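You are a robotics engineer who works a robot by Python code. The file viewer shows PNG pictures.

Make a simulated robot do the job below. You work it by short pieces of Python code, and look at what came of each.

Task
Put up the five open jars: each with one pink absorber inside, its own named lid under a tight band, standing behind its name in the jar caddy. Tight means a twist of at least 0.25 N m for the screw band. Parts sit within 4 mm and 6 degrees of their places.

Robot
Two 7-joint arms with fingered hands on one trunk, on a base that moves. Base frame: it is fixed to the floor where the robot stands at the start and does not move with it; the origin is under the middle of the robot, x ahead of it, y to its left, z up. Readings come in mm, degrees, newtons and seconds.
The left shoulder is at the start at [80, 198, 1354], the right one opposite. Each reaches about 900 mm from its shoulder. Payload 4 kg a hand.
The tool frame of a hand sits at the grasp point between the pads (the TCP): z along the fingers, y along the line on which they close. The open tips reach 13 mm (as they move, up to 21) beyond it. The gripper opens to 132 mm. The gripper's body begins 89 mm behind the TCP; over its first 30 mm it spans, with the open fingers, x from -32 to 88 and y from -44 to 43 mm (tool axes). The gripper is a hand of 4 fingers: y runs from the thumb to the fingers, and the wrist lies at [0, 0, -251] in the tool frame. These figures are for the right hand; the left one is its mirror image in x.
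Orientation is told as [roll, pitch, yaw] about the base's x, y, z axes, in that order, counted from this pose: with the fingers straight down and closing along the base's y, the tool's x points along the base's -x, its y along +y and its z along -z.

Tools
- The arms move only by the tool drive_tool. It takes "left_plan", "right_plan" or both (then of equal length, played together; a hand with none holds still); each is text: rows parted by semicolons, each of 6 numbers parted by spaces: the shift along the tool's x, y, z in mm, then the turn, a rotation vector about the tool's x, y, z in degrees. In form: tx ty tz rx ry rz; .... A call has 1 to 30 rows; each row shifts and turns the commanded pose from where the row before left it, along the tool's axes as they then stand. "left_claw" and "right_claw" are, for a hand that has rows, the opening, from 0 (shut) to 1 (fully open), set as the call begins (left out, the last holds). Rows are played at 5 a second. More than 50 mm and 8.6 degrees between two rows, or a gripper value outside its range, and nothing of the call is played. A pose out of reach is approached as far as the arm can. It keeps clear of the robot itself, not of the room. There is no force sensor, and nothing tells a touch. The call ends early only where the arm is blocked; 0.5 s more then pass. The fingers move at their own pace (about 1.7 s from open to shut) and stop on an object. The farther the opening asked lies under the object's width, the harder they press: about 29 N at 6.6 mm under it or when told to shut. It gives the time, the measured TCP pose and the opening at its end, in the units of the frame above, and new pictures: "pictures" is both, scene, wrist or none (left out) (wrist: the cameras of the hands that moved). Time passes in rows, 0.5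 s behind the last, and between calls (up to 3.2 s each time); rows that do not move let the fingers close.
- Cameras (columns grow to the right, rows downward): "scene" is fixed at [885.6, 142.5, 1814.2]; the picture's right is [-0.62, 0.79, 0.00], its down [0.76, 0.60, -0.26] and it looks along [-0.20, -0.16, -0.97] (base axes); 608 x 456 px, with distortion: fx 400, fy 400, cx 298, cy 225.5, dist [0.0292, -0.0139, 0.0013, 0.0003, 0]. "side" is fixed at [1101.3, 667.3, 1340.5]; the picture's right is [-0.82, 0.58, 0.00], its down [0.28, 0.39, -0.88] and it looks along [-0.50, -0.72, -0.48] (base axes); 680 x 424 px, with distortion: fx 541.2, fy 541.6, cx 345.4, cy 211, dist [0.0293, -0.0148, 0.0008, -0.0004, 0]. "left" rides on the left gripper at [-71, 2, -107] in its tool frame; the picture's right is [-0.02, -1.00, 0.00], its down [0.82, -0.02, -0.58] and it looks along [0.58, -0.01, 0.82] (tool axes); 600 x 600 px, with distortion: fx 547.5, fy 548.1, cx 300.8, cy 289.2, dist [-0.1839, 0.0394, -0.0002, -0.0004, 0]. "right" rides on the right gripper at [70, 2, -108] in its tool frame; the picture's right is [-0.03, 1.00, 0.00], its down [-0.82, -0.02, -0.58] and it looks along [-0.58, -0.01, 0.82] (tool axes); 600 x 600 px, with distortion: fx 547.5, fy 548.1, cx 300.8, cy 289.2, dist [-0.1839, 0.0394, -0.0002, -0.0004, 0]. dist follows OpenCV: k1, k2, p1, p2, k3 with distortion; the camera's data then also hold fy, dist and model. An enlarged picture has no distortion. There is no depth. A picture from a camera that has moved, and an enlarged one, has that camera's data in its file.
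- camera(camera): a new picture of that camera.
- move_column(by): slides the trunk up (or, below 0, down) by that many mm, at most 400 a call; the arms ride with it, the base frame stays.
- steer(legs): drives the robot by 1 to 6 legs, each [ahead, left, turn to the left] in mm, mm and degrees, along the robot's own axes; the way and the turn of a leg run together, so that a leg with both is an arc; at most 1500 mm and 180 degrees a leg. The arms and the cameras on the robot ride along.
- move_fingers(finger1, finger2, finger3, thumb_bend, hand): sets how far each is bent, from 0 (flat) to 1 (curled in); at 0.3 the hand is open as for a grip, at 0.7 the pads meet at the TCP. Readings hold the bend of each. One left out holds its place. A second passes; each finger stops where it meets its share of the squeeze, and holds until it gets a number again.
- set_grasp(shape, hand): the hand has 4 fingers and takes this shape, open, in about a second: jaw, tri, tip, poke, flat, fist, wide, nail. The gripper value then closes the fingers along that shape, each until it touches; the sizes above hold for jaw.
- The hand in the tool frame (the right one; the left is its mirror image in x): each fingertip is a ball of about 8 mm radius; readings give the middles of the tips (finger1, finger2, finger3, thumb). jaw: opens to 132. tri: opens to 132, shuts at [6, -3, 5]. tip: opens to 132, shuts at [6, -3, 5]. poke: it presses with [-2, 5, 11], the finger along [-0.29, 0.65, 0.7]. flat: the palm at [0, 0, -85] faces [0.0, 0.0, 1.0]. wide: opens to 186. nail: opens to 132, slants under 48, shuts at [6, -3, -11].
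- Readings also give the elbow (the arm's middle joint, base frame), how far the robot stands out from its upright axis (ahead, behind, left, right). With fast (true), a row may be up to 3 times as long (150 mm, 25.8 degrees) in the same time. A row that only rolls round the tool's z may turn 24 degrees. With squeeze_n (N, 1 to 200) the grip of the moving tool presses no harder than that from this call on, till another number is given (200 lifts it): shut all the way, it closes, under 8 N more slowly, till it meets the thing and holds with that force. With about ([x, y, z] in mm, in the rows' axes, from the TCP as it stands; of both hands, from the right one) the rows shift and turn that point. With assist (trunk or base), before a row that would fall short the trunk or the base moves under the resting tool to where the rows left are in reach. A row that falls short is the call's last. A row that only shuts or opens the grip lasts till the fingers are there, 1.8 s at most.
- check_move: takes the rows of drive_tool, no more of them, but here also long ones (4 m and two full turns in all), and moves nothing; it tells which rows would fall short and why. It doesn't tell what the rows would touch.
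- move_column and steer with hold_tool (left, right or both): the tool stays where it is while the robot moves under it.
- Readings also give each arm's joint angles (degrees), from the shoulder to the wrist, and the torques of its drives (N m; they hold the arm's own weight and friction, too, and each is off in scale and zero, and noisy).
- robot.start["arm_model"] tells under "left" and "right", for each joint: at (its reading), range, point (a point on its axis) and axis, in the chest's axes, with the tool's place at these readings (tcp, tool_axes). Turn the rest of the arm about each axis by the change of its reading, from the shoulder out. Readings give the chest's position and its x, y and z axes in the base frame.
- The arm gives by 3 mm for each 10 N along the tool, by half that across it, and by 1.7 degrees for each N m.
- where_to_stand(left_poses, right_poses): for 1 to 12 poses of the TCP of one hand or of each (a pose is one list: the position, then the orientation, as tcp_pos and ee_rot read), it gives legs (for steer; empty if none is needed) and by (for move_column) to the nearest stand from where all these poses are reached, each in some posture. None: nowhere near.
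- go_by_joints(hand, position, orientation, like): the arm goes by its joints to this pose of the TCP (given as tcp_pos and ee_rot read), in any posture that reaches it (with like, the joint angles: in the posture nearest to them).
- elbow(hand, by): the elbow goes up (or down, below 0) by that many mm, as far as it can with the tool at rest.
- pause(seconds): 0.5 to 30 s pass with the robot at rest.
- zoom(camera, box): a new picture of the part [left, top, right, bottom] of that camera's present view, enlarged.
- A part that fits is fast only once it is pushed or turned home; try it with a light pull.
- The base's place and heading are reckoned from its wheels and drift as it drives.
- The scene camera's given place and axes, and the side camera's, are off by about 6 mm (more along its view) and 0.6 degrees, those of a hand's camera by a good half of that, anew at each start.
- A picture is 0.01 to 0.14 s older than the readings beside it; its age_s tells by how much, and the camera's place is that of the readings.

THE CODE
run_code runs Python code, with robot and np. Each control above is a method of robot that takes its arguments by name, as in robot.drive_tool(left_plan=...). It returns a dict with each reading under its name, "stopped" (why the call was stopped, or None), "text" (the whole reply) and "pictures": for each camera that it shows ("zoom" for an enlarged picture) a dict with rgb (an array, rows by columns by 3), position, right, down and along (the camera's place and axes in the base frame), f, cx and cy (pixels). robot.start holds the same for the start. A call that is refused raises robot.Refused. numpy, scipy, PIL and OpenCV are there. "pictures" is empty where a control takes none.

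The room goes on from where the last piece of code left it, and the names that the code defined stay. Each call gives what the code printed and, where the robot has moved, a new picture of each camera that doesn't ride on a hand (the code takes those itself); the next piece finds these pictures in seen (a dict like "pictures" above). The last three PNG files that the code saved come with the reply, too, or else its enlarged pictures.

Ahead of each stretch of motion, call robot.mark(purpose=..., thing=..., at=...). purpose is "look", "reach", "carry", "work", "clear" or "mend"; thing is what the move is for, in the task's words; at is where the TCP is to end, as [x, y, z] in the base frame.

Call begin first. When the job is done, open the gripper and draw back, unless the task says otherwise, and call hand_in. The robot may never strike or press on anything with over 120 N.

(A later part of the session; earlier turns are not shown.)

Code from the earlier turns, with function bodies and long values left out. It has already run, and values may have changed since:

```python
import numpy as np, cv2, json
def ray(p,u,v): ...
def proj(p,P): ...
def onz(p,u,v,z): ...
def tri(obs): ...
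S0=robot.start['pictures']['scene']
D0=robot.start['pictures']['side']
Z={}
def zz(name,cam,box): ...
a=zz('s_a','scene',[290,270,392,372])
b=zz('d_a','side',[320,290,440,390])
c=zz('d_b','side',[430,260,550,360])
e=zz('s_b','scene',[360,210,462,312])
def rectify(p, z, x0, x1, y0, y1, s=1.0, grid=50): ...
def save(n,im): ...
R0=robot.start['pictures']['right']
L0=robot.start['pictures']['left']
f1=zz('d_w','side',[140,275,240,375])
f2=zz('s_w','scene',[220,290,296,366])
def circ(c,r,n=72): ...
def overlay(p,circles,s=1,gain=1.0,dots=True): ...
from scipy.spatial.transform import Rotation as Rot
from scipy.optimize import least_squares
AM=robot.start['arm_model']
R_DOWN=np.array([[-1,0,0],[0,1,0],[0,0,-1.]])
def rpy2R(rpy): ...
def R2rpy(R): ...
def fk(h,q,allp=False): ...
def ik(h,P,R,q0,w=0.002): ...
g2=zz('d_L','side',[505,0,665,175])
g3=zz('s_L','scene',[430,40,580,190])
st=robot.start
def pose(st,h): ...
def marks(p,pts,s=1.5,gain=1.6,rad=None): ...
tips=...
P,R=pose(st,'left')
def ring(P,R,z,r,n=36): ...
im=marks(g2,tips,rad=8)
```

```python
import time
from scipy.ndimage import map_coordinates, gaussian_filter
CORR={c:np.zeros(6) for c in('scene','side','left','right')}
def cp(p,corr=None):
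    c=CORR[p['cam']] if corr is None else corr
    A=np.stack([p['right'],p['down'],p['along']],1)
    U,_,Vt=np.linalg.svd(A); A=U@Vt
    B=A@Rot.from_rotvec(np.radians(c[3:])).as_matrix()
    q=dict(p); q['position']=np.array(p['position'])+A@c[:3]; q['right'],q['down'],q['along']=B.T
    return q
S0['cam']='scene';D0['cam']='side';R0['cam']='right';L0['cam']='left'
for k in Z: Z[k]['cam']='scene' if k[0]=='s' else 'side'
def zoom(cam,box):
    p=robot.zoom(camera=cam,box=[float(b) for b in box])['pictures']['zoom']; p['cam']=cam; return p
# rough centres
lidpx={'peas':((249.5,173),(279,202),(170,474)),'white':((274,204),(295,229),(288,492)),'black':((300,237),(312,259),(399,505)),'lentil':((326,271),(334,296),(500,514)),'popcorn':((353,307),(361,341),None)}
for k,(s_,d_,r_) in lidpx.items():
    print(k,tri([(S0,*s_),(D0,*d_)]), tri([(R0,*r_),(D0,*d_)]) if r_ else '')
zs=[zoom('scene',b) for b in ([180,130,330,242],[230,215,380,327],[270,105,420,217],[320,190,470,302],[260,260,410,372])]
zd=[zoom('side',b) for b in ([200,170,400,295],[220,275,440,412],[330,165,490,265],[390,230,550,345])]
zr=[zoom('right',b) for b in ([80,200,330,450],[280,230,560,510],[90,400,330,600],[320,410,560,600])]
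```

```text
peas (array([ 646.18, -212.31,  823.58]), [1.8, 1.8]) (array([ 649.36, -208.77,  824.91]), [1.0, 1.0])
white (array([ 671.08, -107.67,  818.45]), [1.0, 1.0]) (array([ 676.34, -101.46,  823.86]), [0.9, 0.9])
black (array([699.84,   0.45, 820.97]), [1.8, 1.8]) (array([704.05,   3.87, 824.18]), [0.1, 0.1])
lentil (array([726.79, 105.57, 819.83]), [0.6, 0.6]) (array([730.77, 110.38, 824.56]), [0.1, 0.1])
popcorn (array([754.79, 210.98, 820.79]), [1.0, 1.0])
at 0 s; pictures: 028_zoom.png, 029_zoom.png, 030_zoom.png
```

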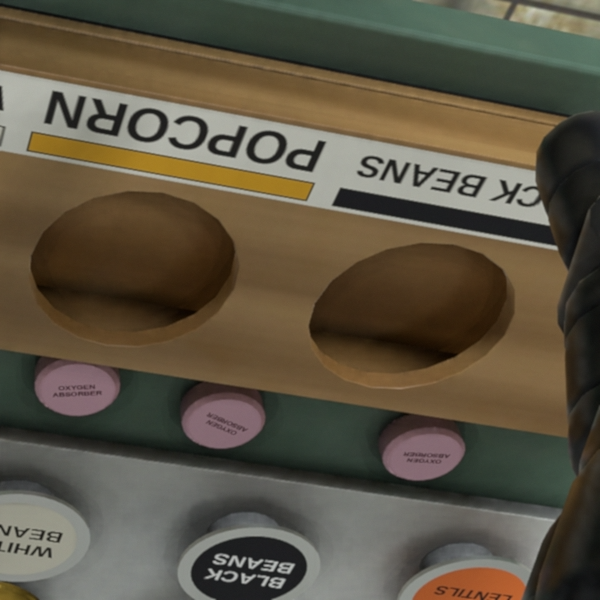

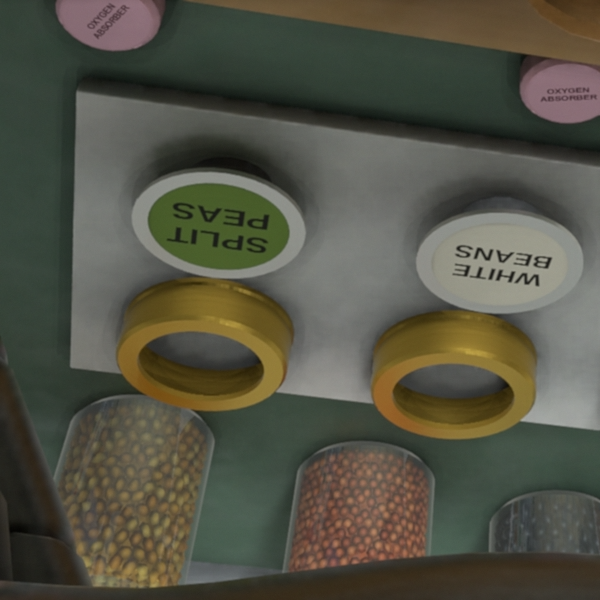

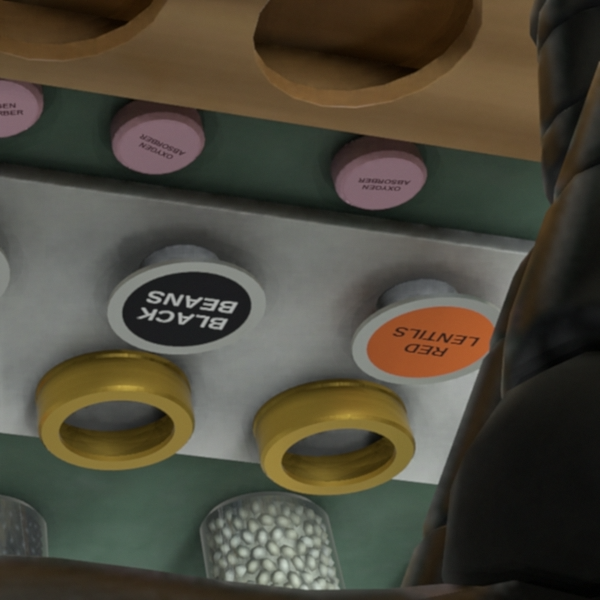

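```python
def prep(p,sig=1.0):
    key='g%.1f'%sig
    if key not in p:
        im=np.sqrt(p['rgb'].astype(np.float32)/255)*255
        p[key]=np.stack([gaussian_filter(im[...,i],sig) for i in range(3)],-1)
    return p[key]
def samp(im,uv):
    sh=uv.shape[:-1]; u=uv[...,0].reshape(-1,1).astype(np.float32); v=uv[...,1].reshape(-1,1).astype(np.float32)
    return np.stack([map_coordinates(im[...,i],[v.ravel(),u.ravel()],order=1,mode='nearest') for i in range(3)],-1).reshape(sh+(3,))
def cpts(c,r,t): return np.stack([c[0]+r*np.cos(t),c[1]+r*np.sin(t),np.full(len(t),c[2])],1)
def cgeom(q,c,r,t):
    uv=proj(q,cpts(c,r,t)); tg=proj(q,cpts(c,r,t+0.01))-proj(q,cpts(c,r,t-0.01)); n=np.stack([tg[:,1],-tg[:,0]],1); n/=np.linalg.norm(n,axis=1)[:,None]
    out=proj(q,cpts(c,r+1,t))-uv; n*=np.sign((n*out).sum(1))[:,None]
    return uv,n
def inside(p,uv,m=4):
    h,w=p['rgb'].shape[:2]; return (uv[:,0]>m)&(uv[:,0]<w-1-m)&(uv[:,1]>m)&(uv[:,1]<h-1-m)
def edges(p,c,r,w=3,search=0,N=60,thr=3.0,t=None,sig=1.0,minn=12):
    q=cp(p); t=np.linspace(0,2*np.pi,N,endpoint=False) if t is None else t
    if (np.array(c)-q['position'])@q['along']<20: return None
    uv,n=cgeom(q,c,r,t); ok=inside(p,uv,w+2)
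    if ok.sum()<max(minn,0.4*len(t)): return None
    t,uv,n=t[ok],uv[ok],n[ok]; im=prep(p,sig); off=np.zeros(2)
    if search:
        g=np.arange(-search,search+1,1.0); O=np.stack(np.meshgrid(g,g),-1).reshape(-1,2)
        P=uv[None]+O[:,None]
        d=samp(im,P+n[None]*1.5)-samp(im,P-n[None]*1.5)
        sc=np.linalg.norm(d.mean(1),axis=-1)+0.5*np.minimum(np.linalg.norm(d,axis=-1),30).mean(1)
        off=O[sc.argmax()]
    s=np.arange(-w,w+0.01,0.25); P=uv[:,None]+off+n[:,None]*s[None,:,None]
    g=np.linalg.norm(samp(im,P+n[:,None]*0.7)-samp(im,P-n[:,None]*0.7),axis=-1)/1.4
    i=g.argmax(1); ok=(i>0)&(i<len(s)-1)&(g.max(1)>thr)
    if ok.sum()<minn: return None
    return dict(p=p,t=t[ok],uv=P[np.arange(len(t)),i][ok],n=n[ok],off=off)
TH=np.radians(-14.6); U=np.array([np.cos(TH),np.sin(TH),0]); V=np.array([-np.sin(TH),np.cos(TH),0])
OB={}
for k,xy in dict(peas=(648,-209),white=(675,-103),black=(703,3),lentil=(730,109),popcorn=(757,214)).items(): OB['lid_'+k]=np.array(xy,float)
for i,(u,v) in enumerate([(220,193),(243.5,226),(268,260),(294,294),(320.5,332)]): OB['band%d'%i]=onz(S0,u,v,820)[:2]+[3,3]
for i,(u,v) in enumerate([(306.5,137),(329.5,166),(354,196),(380,226.5),(407.5,259.5)]): OB['hole%d'%i]=onz(S0,u,v,830)[:2]+[3,3]
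for i,(u,v) in enumerate([(267.5,144.5),(302.5,190),(315.5,211),(337,238.5),(375,278)]): OB['abs%d'%i]=onz(S0,u,v,805)[:2]+[3,3]
print(OB)
SH=dict(z_lid=823.,r_lab=26.,r_lid=32.5,z_band=823.,r_bi=26.5,z_hole=832.,r_hole=37.,z_abs=808.,r_abs=15.5)
FE={}
for k in OB:
    if k.startswith('lid'): FE[k+':lab']=(k,'z_lid','r_lab')
    if k.startswith('band'): FE[k+':in']=(k,'z_band','r_bi')
    if k.startswith('hole'): FE[k+':top']=(k,'z_hole','r_hole')
def fcirc(f): k,z,r=FE[f]; return np.r_[OB[k],SH[z]],SH[r]
def show(p,name,s=1.5,gain=1.4,extra=(),E=None):
    im=overlay(cp(p),[(*fcirc(f),(255,0,0)) for f in FE if (fcirc(f)[0]-p['position'])@p['along']>20]+list(extra),s,gain)
    for e in (E or []):
        if e['p'] is p:
            for u,v in (e['uv']+.5)*s-.5: cv2.circle(im,(int(u*16),int(v*16)),14,(0,255,255),-1,cv2.LINE_AA,4)
    save(name,im)
E=[]
for p in zs+zd+zr:
    for f in FE:
        e_=edges(p,*fcirc(f),w=4,search=12)
        if e_: e_['f']=f; E.append(e_)
print(len(E))
show(zs[2],'o1',E=E);show(zd[0],'o2',E=E);show(zr[3],'o3',E=E)
```

```text
{'lid_peas': array([ 648., -209.]), 'lid_white': array([ 675., -103.]), 'lid_black': array([703.,   3.]), 'lid_lentil': array([730., 109.]), 'lid_popcorn': array([757., 214.]), 'band0': array([ 737.81, -234.37]), 'band1': array([ 768.12, -127.91]), 'band2': array([797.47, -22.36]), 'band3': array([823.16,  81.41]), 'band4': array([854.21, 187.06]), 'hole0': array([ 473.7 , -152.47]), 'hole1': array([502.55, -52.64]), 'hole2': array([530.14,  47.95]), 'hole3': array([555.39, 148.13]), 'hole4': array([582.55, 250.49]), 'abs0': array([ 547.71, -230.5 ]), 'abs1': array([592.58, -72.62]), 'abs2': array([617.55,  -9.49]), 'abs3': array([642.02,  79.58]), 'abs4': array([664.49, 215.7 ])}
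59
at 0 s; pictures: o1.png, o2.png, o3.png
```

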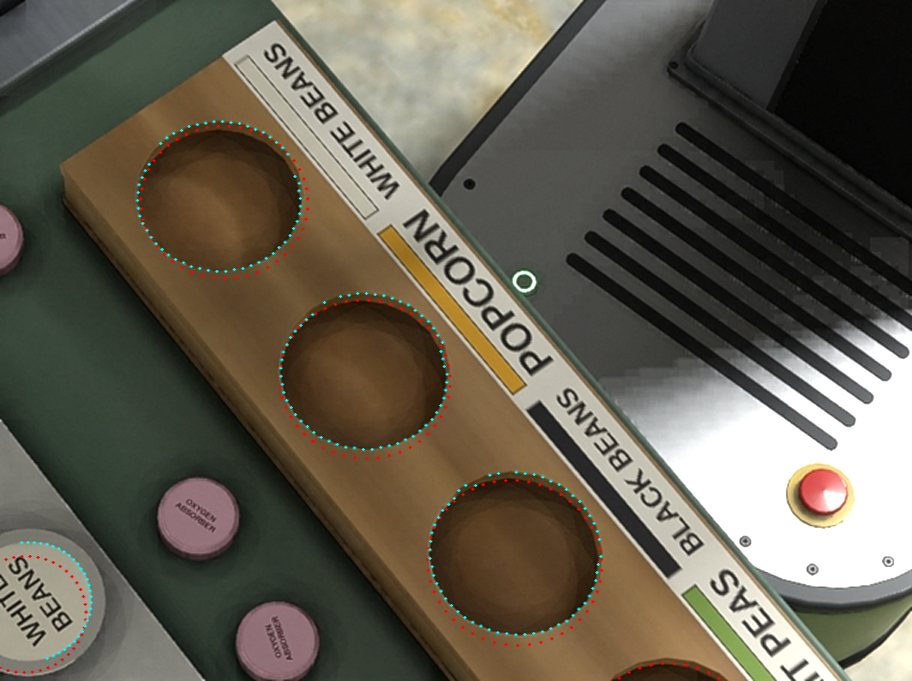

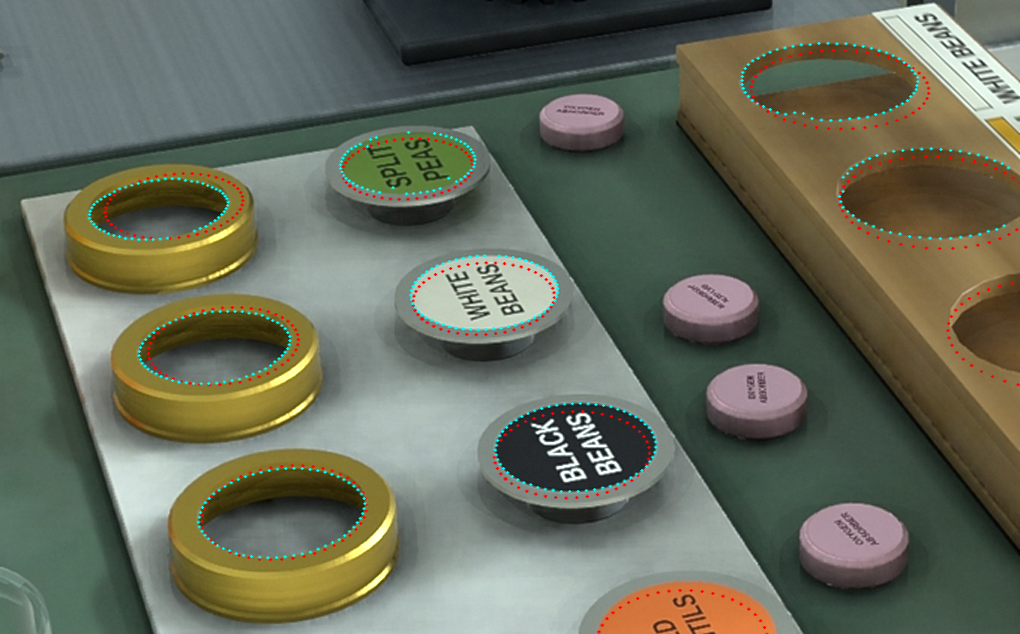

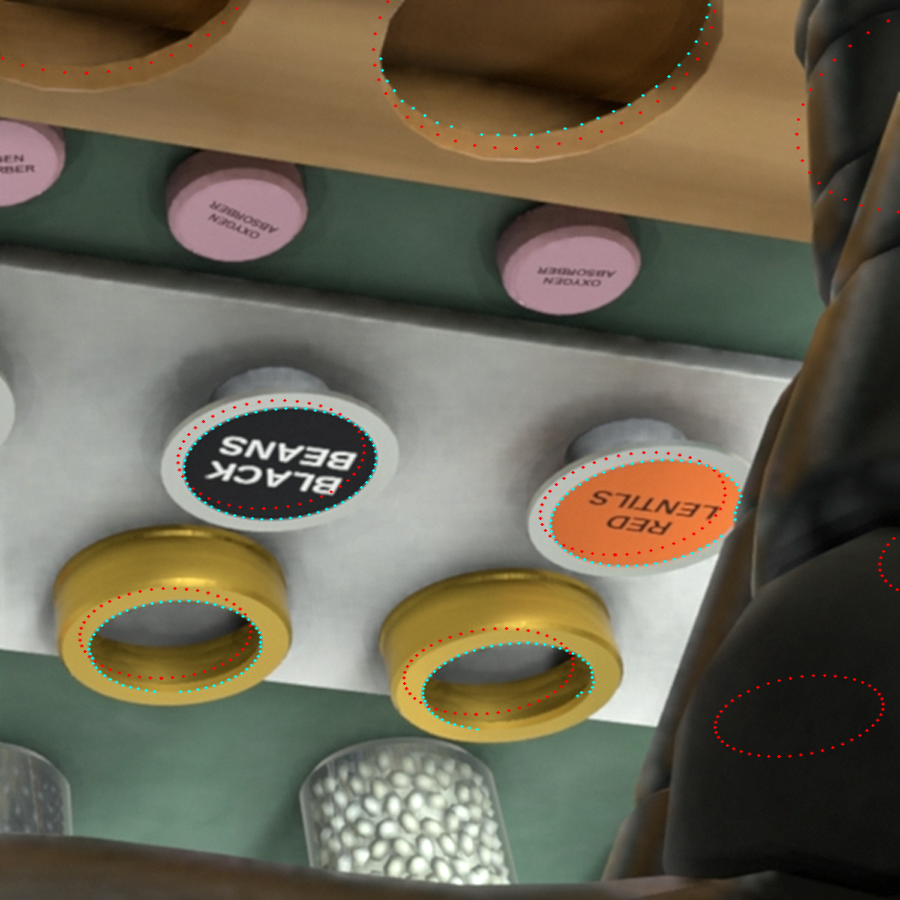

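```python
PTS=[]  # (picture, 3D point, uv, sigma mm)
def addpt(p,X,uv,sig=1.0): PTS.append((p,np.array(X,float),np.array(uv,float),sig))
def near_tip(p,uv):
    d=np.linalg.norm(proj(p,tips)-uv,axis=1); return tips[d.argmin()]
for uv in [(404,494),(459,478),(697,598),(746,580),(41,344),(89,331),(235,410),(282,397)]:
    uv=(np.array(uv)+.5)/1.5-.5; addpt(g2,near_tip(g2,uv),uv,1.5)
for uv in [(165,427),(424,603),(16,198)]:
    uv=(np.array(uv)+.5)/1.5-.5; addpt(g3,near_tip(g3,uv),uv,2.0)
PRI={'scene':(7,0.6),'side':(7,0.6),'left':(3.5,0.35),'right':(3.5,0.35)}
def BA(E,cams,obs,shs,pts=None,verbose=True,sig=0.25,prior=None):
    pts=PTS if pts is None else pts
    x0=np.r_[np.concatenate([CORR[c] for c in cams]+[np.zeros(0)]),np.concatenate([OB[k] for k in obs]+[np.zeros(0)]),[SH[k] for k in shs]]
    def put(x):
        i=0
        for c in cams: CORR[c]=x[i:i+6].copy(); i+=6
        for k in obs: OB[k]=x[i:i+2].copy(); i+=2
        for k in shs: SH[k]=x[i]; i+=1
    def eres(e,cache):
        p=e['p']
        if id(p) not in cache: cache[id(p)]=cp(p)
        q=cache[id(p)]; c,r=fcirc(e['f']); d=(c-q['position'])@q['along']
        return ((proj(q,cpts(c,r,e['t']))-e['uv'])*e['n']).sum(1)*d/p['f']
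    def f(x):
        put(x); cache={}; out=[]
        for e in E:
            r=eres(e,cache)/sig; r=np.sign(r)*np.sqrt(2*np.log1p(r*r/2)); out.append(r*e.get('w',1)*np.sqrt(6/60))
        for p,X,uv,s in pts:
            q=cp(p); d=(X-q['position'])@q['along']; out.append((proj(q,X)[0]-uv)*d/p['f']/s)
        for c in cams: out.append(CORR[c]/np.repeat(PRI[c],3))
        out.append((x-x0)*1e-3)
        if prior: out.append(prior())
        return np.concatenate(out)
    s=least_squares(f,x0,method='trf',max_nfev=40,x_scale='jac'); put(s.x)
    cov=np.linalg.pinv(s.jac.T@s.jac); sd=np.sqrt(np.diag(cov))
    cache={}
    for e in E: e['res']=eres(e,cache); e['med']=np.median(np.abs(e['res']))
    if verbose:
        for i,c in enumerate(cams): print(c,CORR[c],'sd',sd[6*i:6*i+6])
        print({k:round(SH[k],2) for k in shs},'sd',sd[len(sd)-len(shs):]); print('med res',np.median([e['med'] for e in E]),'bad',sum(e['med']>0.4 for e in E),len(E))
    return s
def collect(ps,w=3,search=0,fs=None):
    E=[]
    for p in ps:
        for f in (fs or FE):
            e_=edges(p,*fcirc(f),w=w,search=search)
            if e_: e_['f']=f; E.append(e_)
    return E
obs0=[k for k in OB if not k.startswith('abs')]; shs0=['z_lid','r_lab','z_band','r_bi','z_hole','r_hole']
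E=[e for e in E if not(e['p']['cam']=='right' and e['f'].startswith('hole')) and len(e['t'])>35]
BA(E,['scene','side','right'],obs0,shs0,sig=1.5)
BA(E,['scene','side','right'],obs0,shs0,sig=0.4)
for it in range(2):
    E=collect(zs+zd+zr); BA(E,['scene','side','right'],obs0,shs0); E=[e for e in E if e['med']<0.5]
for k in obs0: print(k,OB[k],OB[k]@U[:2],OB[k]@V[:2])
show(zs[2],'o1',E=E);show(zd[0],'o2',E=E);show(zr[3],'o3',E=E)
```

```text
scene [  1.25   2.31 -10.14   0.01   0.16  -0.87] sd [5.13 5.2  3.32 0.3  0.29 0.2 ]
side [ 7.29  0.41  1.96  0.1  -0.2  -0.16] sd [3.84 3.35 3.11 0.15 0.2  0.23]
right [ 0.51 -1.1  -1.37  0.17  0.02 -0.08] sd [2.59 2.57 2.27 0.26 0.22 0.19]
{'z_lid': np.float64(826.76), 'r_lab': np.float64(26.76), 'z_band': np.float64(825.45), 'r_bi': np.float64(26.43), 'z_hole': np.float64(837.37), 'r_hole': np.float64(36.55)} sd [2.34 0.2  2.65 0.21 1.65 0.25]
med res 0.17781985346101847 bad 6 48
scene [  5.08   3.63 -10.05   0.1   -0.06  -0.88] sd [3.9  3.53 3.   0.19 0.2  0.17]
side [ 8.55  0.23  2.64  0.13 -0.27 -0.05] sd [3.32 1.78 2.94 0.07 0.16 0.14]
right [ 0.21 -0.21 -2.94  0.23  0.05 -0.07] sd [1.87 1.81 1.46 0.17 0.15 0.15]
{'z_lid': np.float64(827.76), 'r_lab': np.float64(26.74), 'z_band': np.float64(826.95), 'r_bi': np.float64(26.53), 'z_hole': np.float64(837.71), 'r_hole': np.float64(36.59)} sd [1.55 0.11 1.69 0.11 1.28 0.14]
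med res 0.12675173778782511 bad 1 48
scene [ 7.34  3.02 -9.89  0.07 -0.17 -0.88] sd [2.9  2.46 2.91 0.12 0.13 0.16]
side [ 8.64  1.44  3.2   0.19 -0.26 -0.12] sd [3.22 1.22 2.9  0.04 0.15 0.1 ]
right [ 0.63 -1.02 -3.01  0.22  0.01 -0.04] sd [1.35 1.44 0.98 0.09 0.1  0.14]
{'z_lid': np.float64(827.27), 'r_lab': np.float64(26.75), 'z_band': np.float64(826.54), 'r_bi': np.float64(26.62), 'z_hole': np.float64(837.54), 'r_hole': np.float64(36.6)} sd [1.31 0.1  1.37 0.1  1.19 0.13]
med res 0.10157393531203127 bad 0 60
scene [ 7.11  3.21 -9.84  0.08 -0.16 -0.88] sd [2.91 2.46 2.91 0.12 0.13 0.16]
side [ 8.45  1.73  3.19  0.2  -0.25 -0.14] sd [3.22 1.21 2.9  0.04 0.15 0.1 ]
right [ 0.64 -1.18 -2.96  0.22  0.01 -0.05] sd [1.35 1.44 0.98 0.09 0.1  0.14]
{'z_lid': np.float64(827.07), 'r_lab': np.float64(26.76), 'z_band': np.float64(826.36), 'r_bi': np.float64(26.64), 'z_hole': np.float64(837.42), 'r_hole': np.float64(36.62)} sd [1.3  0.1  1.37 0.1  1.19 0.13]
med res 0.11023083676203804 bad 0 60
lid_peas [ 643.97 -207.36] 675.4470164237794 -38.33379583506019
lid_white [ 670.67 -100.82] 674.4255597351947 71.49556265906406
lid_black [697.4    5.66] 673.4552861214022 181.27353110308954
lid_lentil [724.09 112.21] 672.425814211707 291.10790670671423
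lid_popcorn [750.79 218.7 ] 671.4154216835622 400.88519161141846
band0 [ 740.87 -231.48] 775.2991083961084 -37.250625077061095
band1 [ 767.63 -124.99] 774.3458300201607 72.54138486222789
band2 [794.33 -18.53] 773.3535306998582 182.29891526208516
band3 [821.03  87.98] 772.3388715466045 292.0911760917485
band4 [847.78 194.45] 771.3886099903538 401.8726775445087
hole0 [ 473.96 -154.3 ] 497.55313836949665 -29.843923076179607
hole1 [499.37 -52.55] 496.4890444777706 75.0177647560784
hole2 [524.92  49.  ] 495.6230007419941 179.73276988183704
hole3 [550.42 150.7 ] 494.6621712464734 284.57385789663664
hole4 [575.85 252.32] 493.65845622570276 389.32611509176104
at 0 s; pictures: o1.png, o2.png, o3.png
```

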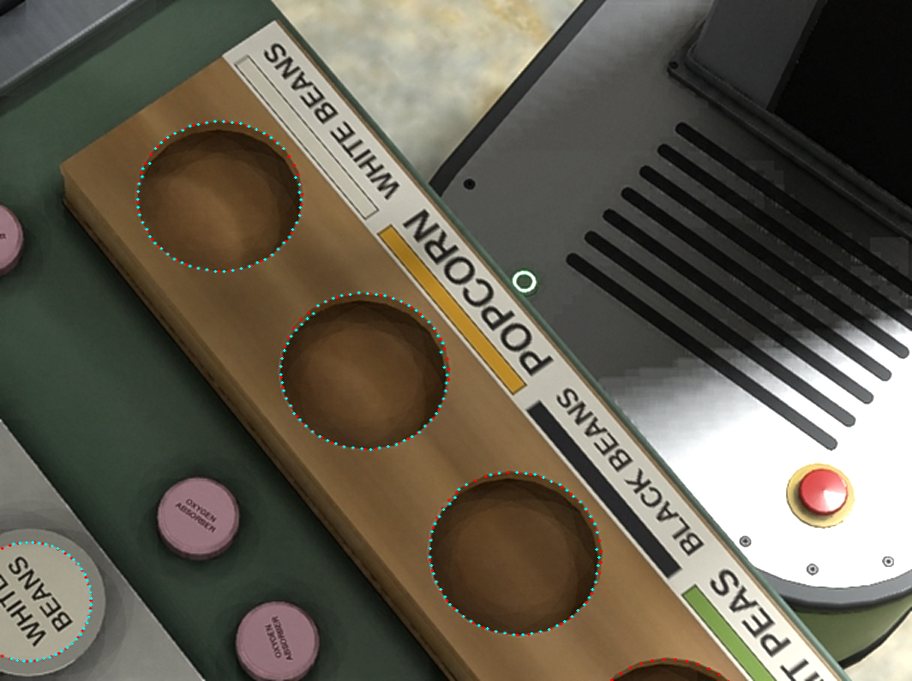

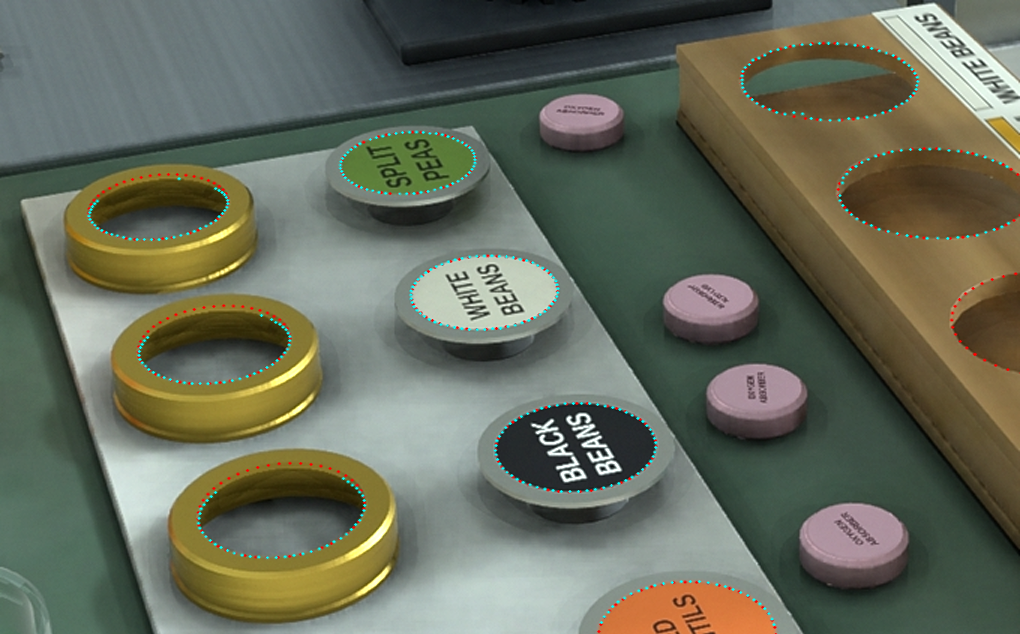

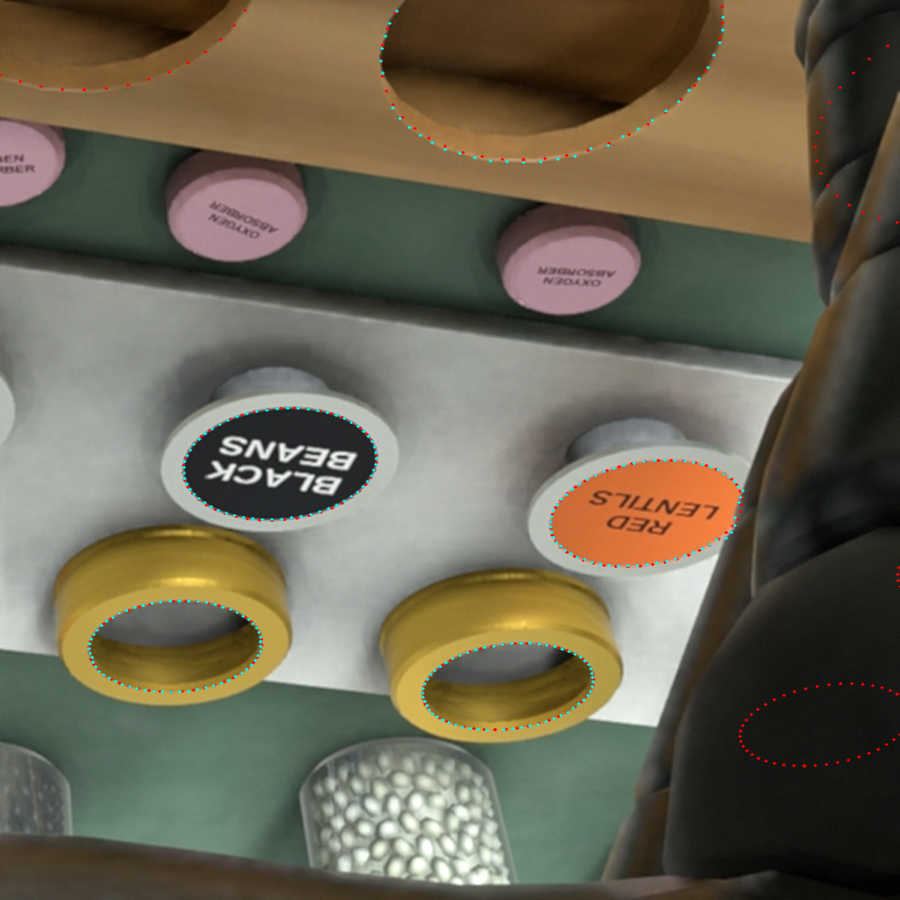

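```python
TH=np.radians(-14.07); U=np.array([np.cos(TH),np.sin(TH),0]); V=np.array([-np.sin(TH),np.cos(TH),0])
def T2(*obs): return tri([(cp(p),u,v) for p,u,v in obs])
for p in (a,): p['cam']='scene'
print('board corner top',T2((a,484,207.5),(b,461.5,355)))
X=T2((a,484,207.5),(b,461.5,355))[0]
def zbelow(p,X,uv):
    zs_=np.arange(700,1000,0.1); P=np.c_[np.tile(X[:2],(len(zs_),1)),zs_]; d=np.linalg.norm(proj(cp(p),P)-uv,axis=1); return round(zs_[d.argmin()],1),round(d.min(),1)
print('board bottom',zbelow(b,X,(461.5,372)))
print('absorber',T2((a,455,36),(b,476.5,147)))
X=T2((e,288,351.5),(c,224.5,311)) if isinstance(e,dict) and 'rgb' in e else T2((Z['s_b'],288,351.5),(Z['d_b'],224.5,311))
print('caddy corner',X, X[0]@U, X[0]@V)
X2=T2((Z['s_b'],454,222),(Z['d_b'],537.5,225.5)); print('caddy front corner',X2,X2[0]@U,X2[0]@V,'under', zbelow(Z['d_b'],X2[0],(536,240)))
X3=T2((Z['s_b'],517,290),(Z['d_b'],670,398)); print('table corner',X3,X3[0]@U,X3[0]@V)
print('jar white',T2((f1,315,86),(f2,290,230)))
h1=zoom('scene',[335,85,475,215]); save('o1',h1['rgb'])
h2=zoom('left',[270,20,570,320]); save('o2',h2['rgb'])
h3=zoom('side',[490,200,680,424]); save('o3',np.clip(h3['rgb']*1.6,0,255).astype(np.uint8))
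```

```text
board corner top (array([724.14, 286.95, 807.55]), [0.2, 0.2])
board bottom (np.float64(800.3), np.float64(0.6))
absorber (array([658.37, 218.09, 810.48]), [0.2, 0.2])
caddy corner (array([635.55, 293.57, 836.9 ]), [0.1, 0.1]) 545.1139110195203 439.27313926600976
caddy front corner (array([518.11, 324.01, 837.48]), [0.0, 0.0]) 423.7950113799896 440.24692389654143 under (np.float64(831.4), np.float64(1.5))
table corner (array([514.5 , 380.67, 801.69]), [0.5, 0.5]) 406.52332201938435 494.326014448687
jar white (array([937.05,  72.33, 894.57]), [0.2, 0.2])
at 0 s; pictures: o1.png, o2.png, o3.png
```

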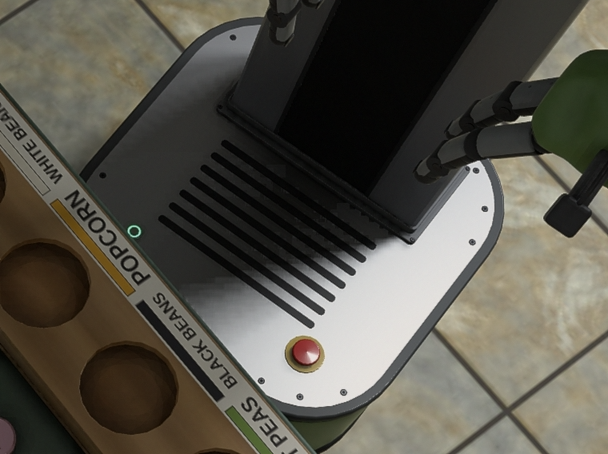

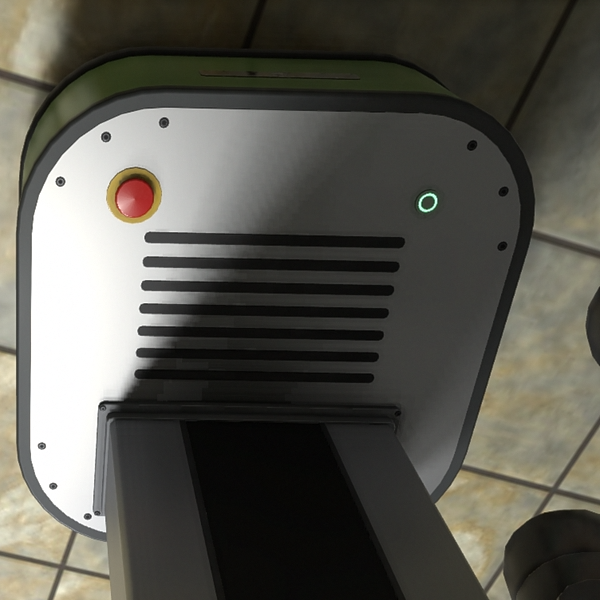

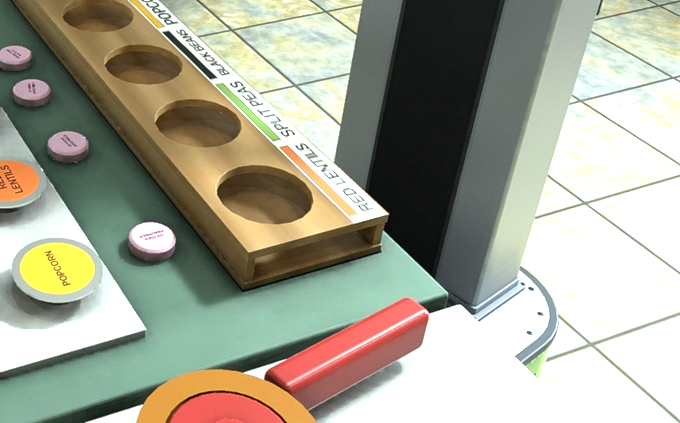

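```python
Xl=T2((h1,134,231),(h2,428,202)); print('LED',Xl); zb=Xl[0][2]
print('screw',T2((h1,300,397),(h2,106,137)), 'colcorner',T2((h1,411,240),(h2,104,405)))
for uv in [(16,400),(18,250),(22,180),(50,130),(130,92),(280,88),(450,98),(510,140),(535,210),(500,350),(465,460)]: print(uv,onz(cp(h2),*uv,zb))
for uv in [(20,170),(50,95),(130,52),(280,48),(400,58)]: print('low',uv,onz(cp(h2),*uv,50),onz(cp(h2),*uv,100))
for uv in [(400,403),(100,403)]: print('col',onz(cp(h2),*uv,zb+10))
k1=zoom('right',[130,10,270,150]); k2=zoom('right',[470,80,600,210])
save('o1',np.clip(k1['rgb']*1.8,0,255).astype(np.uint8)); save('o2',np.clip(k2['rgb']*1.8,0,255).astype(np.uint8))
```

```text
LED (array([ 148.79, -125.21,  248.7 ]), [5.3, 5.3])
screw (array([204.02, 156.66, 275.02]), [4.3, 4.3]) colcorner (array([-42.2 , 145.2 , 271.57]), [5.6, 5.6])
(16, 400) [-46.99 234.26 248.7 ]
(18, 250) [101.49 232.64 248.7 ]
(22, 180) [162.23 229.35 248.7 ]
(50, 130) [203.29 206.31 248.7 ]
(130, 92) [234.26 141.94 248.7 ]
(280, 88) [240.44  20.62 248.7 ]
(450, 98) [ 236.52 -118.94  248.7 ]
(510, 140) [ 205.41 -177.13  248.7 ]
(535, 210) [ 148.52 -215.39  248.7 ]
(500, 350) [  17.71 -221.91  248.7 ]
(465, 460) [-102.53 -220.31  248.7 ]
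low (20, 170) [117.54 237.58  50.  ] [130.86 235.95 100.  ]
low (50, 95) [191.04 207.85  50.  ] [200.92 207.6  100.  ]
low (130, 52) [232.14 130.54  50.  ] [240.1  133.91 100.  ]
low (280, 48) [239.48 -15.32  50.  ] [247.1   -5.14 100.  ]
low (400, 58) [ 233.68 -134.13   50.  ] [ 241.57 -118.39  100.  ]
col [ -35.17 -136.25  258.7 ]
col [-42.89 152.88 258.7 ]
at 0 s; pictures: o1.png, o2.png
```

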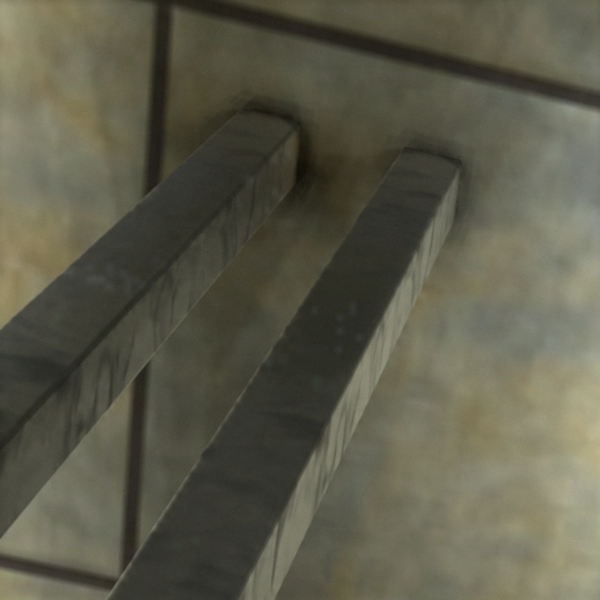

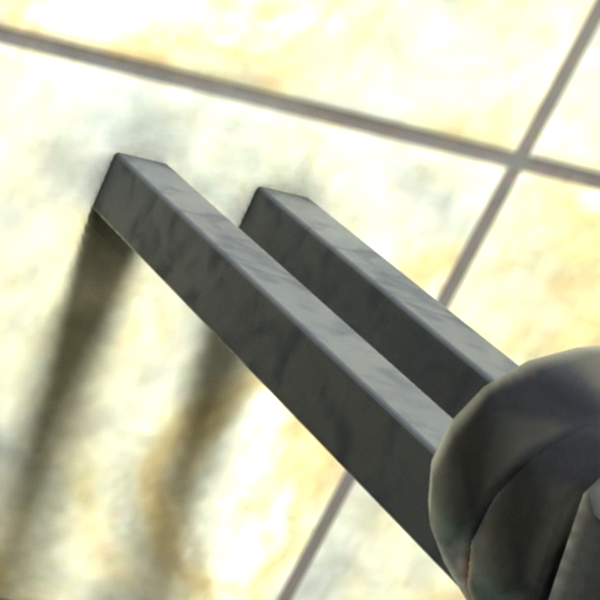

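```python
def uv_(P): P=np.r_[P[:2],0]; return np.array([P@U,P@V])
for p,uv in ((k1,(461,162)),(k1,(456,215)),(k2,(116,153)),(k2,(92,208))): P=onz(cp(p),*uv,0); print(P,uv_(P))
# jars
SH.update(z_jar=894.5,r_jar=32.7,z_tab=801.,r_body=34.7,z_abs=811.,r_abs=15.5)
for k,(u,v) in dict(popcorn=(174,205),lentil=(191,244),black=(206,285.5),white=(256,328),peas=(284,382.5)).items():
    OB['jar_'+k]=onz(cp(S0),u,v,894.5)[:2]; print(k,OB['jar_'+k],uv_(OB['jar_'+k]))
for i,(u,v) in enumerate([(267.5,144.5),(302.5,190),(315.5,211),(337,238.5),(375,278)]): OB['abs%d'%i]=onz(cp(S0),u,v,810)[:2]; print(i,OB['abs%d'%i],uv_(OB['abs%d'%i]))
for k in OB: 
    if k[:3] in('lid','ban','hol'): print(k,uv_(OB[k]))
NAMES=['popcorn','lentil','black','white','peas']
def around(cam,P,half):
    p={'scene':S0,'side':D0}[cam]; u,v=proj(cp(p),P)[0]; return zoom(cam,[u-half,v-half,u+half,v+half])
ims=[]
JZ={}
for k in NAMES:
    row=[]
    for cam,half in(('scene',38),('side',45)):
        try:
            p=around(cam,np.r_[OB['jar_'+k],870],half)
        except Exception as ex:
            print(k,cam,ex); p=zoom('side',[140,334,235,424])
        JZ[k,cam]=p
        im=overlay(cp(p),[(np.r_[OB['jar_'+k],894.5],32.7,(255,0,0)),(np.r_[OB['jar_'+k],801],34.7,(255,255,0))],1,1.6)
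        h,w=im.shape[:2]; row.append(im[h//2-200:h//2+200,w//2-200:w//2+200])
    ims.append(np.vstack(row))
save('o1',np.hstack(ims[:3])); save('o2',np.hstack(ims[3:]))
```

```text
[ 428.15 -205.38    0.  ] [465.24 -95.13]
[ 452.62 -210.21    0.  ] [490.14 -93.87]
[559.54 320.2    0.  ] [464.91 446.62]
[587.67 312.86   0.  ] [493.98 446.34]
popcorn [ 842.03 -270.97] [882.65 -58.14]
lentil [ 886.96 -172.62] [902.31  48.19]
black [936.63 -78.78] [927.68 151.28]
white [935.75  72.43] [890.07 297.74]
peas [983.57 193.73] [906.96 427.03]
0 [ 547.34 -231.21] [587.13 -91.21]
1 [589.95 -71.96] [589.75  73.62]
2 [614.04  -8.17] [597.61 141.35]
3 [637.23  81.63] [598.27 234.1 ]
4 [657.67 218.65] [584.78 371.98]
lid_peas [675.06 -44.58]
lid_white [675.06  65.25]
lid_black [675.1  175.04]
lid_lentil [675.09 284.88]
lid_popcorn [675.09 394.66]
band0 [774.92 -44.42]
band1 [774.98  65.38]
band2 [775.01 175.14]
band3 [775.01 284.93]
band4 [775.07 394.72]
hole0 [497.26 -34.45]
hole1 [497.16  70.42]
hole2 [497.26 175.14]
hole3 [497.27 279.99]
hole4 [497.24 384.74]
peas side 425.58379953149904 is not a number from 0 to 424
at 0 s; pictures: o1.png, o2.png
```

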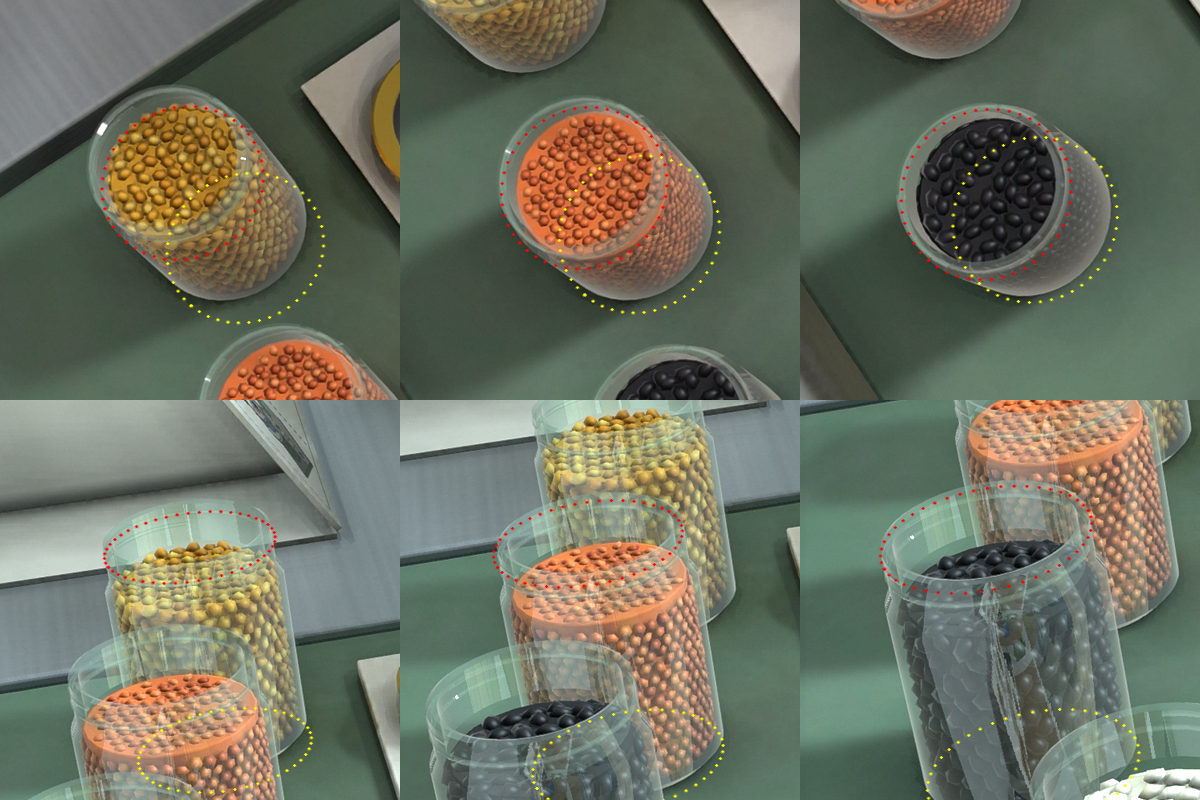

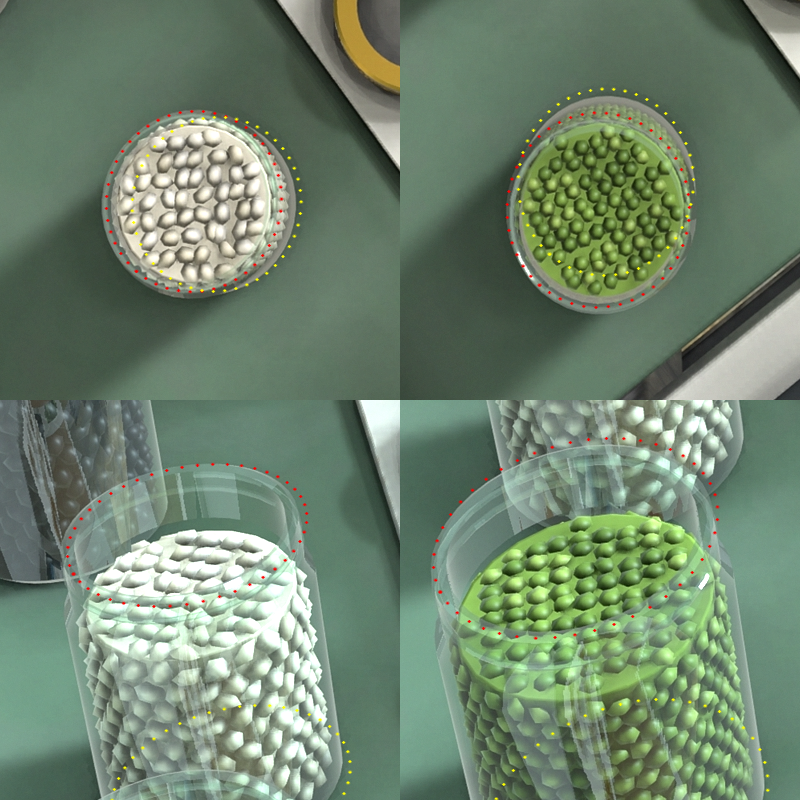

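```python
def W(u,v,z): return u*U+v*V+np.array([0,0,z])
def test_stance(Ur,zs_,tasks):
    out=[]
    for h,name,(u,v,z) in tasks:
        P=np.array([u-Ur,v-175,z-zs_]); R=rpy2R([0,0,0 if h=='right' else 180])
        best=None
        for q2,q3 in((-60,90),(-30,40),(20,20),(-60,30)):
            q0=np.array(AM[h]['at'],float); q0[6]=0; q0[1]=q2;q0[2]=q3
            sy=198 if h=='left' else -198
            ang=np.degrees(np.arctan2(P[1]-sy,P[0]-80)); q0[0]=ang if h=='left' else -ang
            q,err=ik(h,P,R,q0)
            if best is None or err<best[1]-0.05: best=(q,err)
        d=np.linalg.norm(P+[0,0,251]-np.array([80,sy,0]))
        print(h,name,np.round(best[0]),round(best[1],1),'d',round(d))
tasks=[('right','jar black',(928,151,880)),('right','jar black up',(928,151,960)),('right','hole1',(497,70,890)),('right','hole1 up',(497,70,1010)),('right','hole4',(497,385,890)),('right','hole4 up',(497,385,1010)),('right','abs0',(587,-91,810)),('right','band2',(775,175,820)),('right','lidpop',(675,395,830)),('left','hole3',(497,280,890)),('left','hole3 up',(497,280,1010)),('left','peas',(907,427,880)),('left','hole0',(497,-34,890))]
for Ur,z_ in((280,1354),(300,1354)):
    print(Ur,z_); test_stance(Ur,z_,tasks)
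yaw=-14.07
rp=[list(W(*t[2]))+[0,0,yaw] for t in tasks if t[0]=='right']; lp=[list(W(*t[2]))+[0,0,yaw+180] for t in tasks if t[0]=='left']
r=robot.where_to_stand(left_poses=lp,right_poses=rp); print(r['text'])
```

```text
280 1354
right jar black [-17.  52.   7.  27. 148. 103.  75.] 0.0 d 635
right jar black up [-17.  46.  19.  34. 137. 123.  64.] 0.0 d 611
right hole1 [-34. -59.  49. 115. 131. 133.  75.] 0.0 d 270
right hole1 up [-34. -66.  62. 127. 106. 164.  50.] 17.2 d 190
right hole4 [-71.  -2.  42.  68. 127. 139. 108.] 0.0 d 480
right hole4 up [-71.  -8.  73.  53. 106. 164.  87.] 0.0 d 440
right abs0 [ 17. -49.  56.  86. 142. 114.  36.] 0.0 d 377
right band2 [-25.   5.  37.  52. 142. 115.  77.] 0.0 d 540
right lidpop [-53.  24.  25.  41. 145. 110. 108.] 0.0 d 590
left hole3 [-34. -59.  49. 115. 131. 133.  75.] 0.0 d 270
left hole3 up [-34. -66.  62. 127. 106. 164.  50.] 17.2 d 190
left peas [  6.  30.  26.  38. 142. 115.  46.] 0.0 d 593
left hole0 [-71.  -3.  43.  68. 127. 138. 109.] 0.0 d 479
300 1354
right jar black [-18.  41.  17.  33. 145. 110.  72.] 0.0 d 617
right jar black up [-18.  38.  26.  39. 134. 129.  61.] 0.0 d 592
right hole1 [-38. -61.  47. 119. 132. 131.  81.] 0.0 d 260
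right hole1 up [-38. -66.  56. 133. 106. 164.  54.] 18.0 d 176
right hole4 [-74.  -3.  42.  70. 127. 139. 110.] 0.0 d 475
right hole4 up [-74. -10.  75.  53. 106. 164.  90.] 0.0 d 435
right abs0 [ 18. -52.  56.  89. 143. 112.  35.] 0.0 d 365
right band2 [-27.  -0.  40.  55. 141. 117.  77.] 0.0 d 525
right lidpop [-55.  20.  27.  44. 144. 112. 108.] 0.0 d 580
left hole3 [-38. -62.  48. 118. 133. 131.  81.] 0.0 d 260
left hole3 up [-38. -66.  56. 133. 106. 164.  54.] 17.9 d 176
left peas [  6.  23.  32.  42. 140. 119.  44.] 0.0 d 575
left hole0 [-74.  -4.  43.  70. 127. 139. 110.] 0.0 d 474
legs: None
by: None
at 0 s; pictures: scene, side
```

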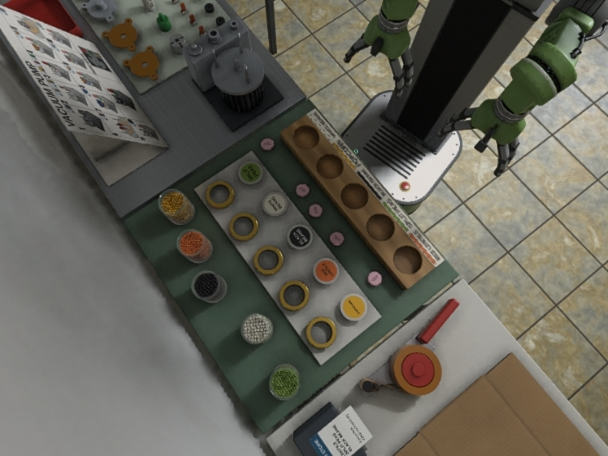

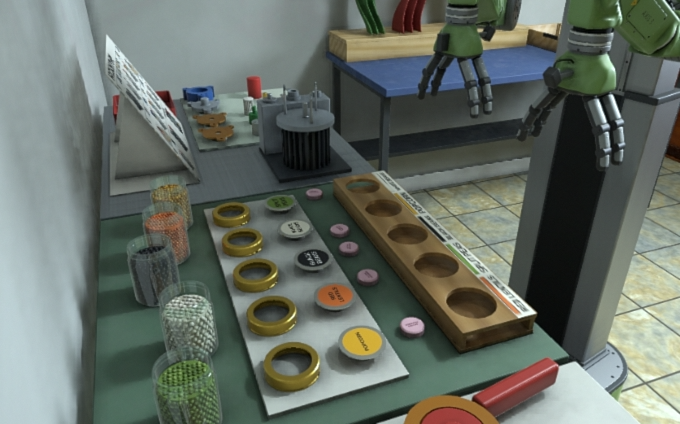

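```python
def steps(P0,R0_,P1,R1):
    d=R0_.T@(np.array(P1)-P0); rv=np.degrees(Rot.from_matrix(R0_.T@R1).as_rotvec()); return np.r_[d,rv]
def txt(rows): return '; '.join(' '.join('%.3f'%x for x in r) for r in rows)
def chain(P,R,wps):
    rows=[]
    for P1,R1 in wps:
        rows.append(steps(P,R,P1,R1)); P,R=np.array(P1,float),R1
    return rows
Ur=290
def loc(u,v,z): return np.array([u-Ur+2.9,v-175-1.8,z])
Pr,Rr=pose(st,'right'); Pl,Rl=pose(st,'left')
Y=lambda y: rpy2R([0,0,y])
rw=[(loc(587,-91,810),Y(0)),(loc(883,-58,920),Y(90)),(loc(675,395,830),Y(90)),(loc(883,-58,900),Y(170)),(loc(883,-58,900),Y(10)),(loc(883,-58,900),Y(-120)),(loc(497,70,940),Y(0)),(loc(497,70,890),Y(0)),(loc(928,151,940),Y(0)),(loc(928,151,885),Y(0)),(loc(497,175,940),Y(0)),(loc(497,175,890),Y(0)),(loc(620,385,940),Y(0)),(loc(497,385,940),Y(0)),(loc(497,385,890),Y(0))]
lw=[(loc(560,640,1020),Y(90))]*len(rw)
r=robot.check_move(right_plan=txt(chain(Pr,Rr,rw)),left_plan=txt(chain(Pl,Rl,lw))); print(r['text'])
tasks=[('right','jar black',(928,151,885)),('right','hole1 up',(497,70,940)),('right','hole1',(497,70,890)),('right','abs0',(587,-91,810)),('right','lidpop',(675,395,830)),('left','hole3',(497,280,890)),('left','hole3 up',(497,280,940)),('left','peas',(907,427,880)),('left','hole0',(497,-34,890))]
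rp=[list(W(*t[2]))+[0,0,yaw] for t in tasks if t[0]=='right']; lp=[list(W(*t[2]))+[0,0,yaw+180] for t in tasks if t[0]=='left']
r=robot.where_to_stand(left_poses=lp,right_poses=rp); print(r['text'])
```

```text
left hand would fall short: row 1, 2, 3 (row 1: the arm would meet the robot's body; short by 248.0 mm and 83.0 degrees; another posture of the arm reaches the last pose; with assist the robot looks for a place from which the rows are in reach)
right hand would fall short: row 1, 3, 15 (row 1: the arm would meet the robot's body; short by 67.0 mm and 0.0 degrees; the last pose is in reach with the trunk moved by 50.0 mm; with assist the robot looks for a place from which the rows are in reach)
left fingertips at the last pose, as now bent (base frame): [[198.0, 480.0, 1013.0], [198.0, 444.0, 1013.0], [346.0, 444.0, 1014.0], [346.0, 480.0, 1014.0]]
right fingertips at the last pose, as now bent (base frame): [[191.0, 282.0, 885.0], [227.0, 282.0, 885.0], [227.0, 134.0, 885.0], [191.0, 134.0, 885.0]]
legs: None
by: None
at 0 s; pictures: scene, side
```

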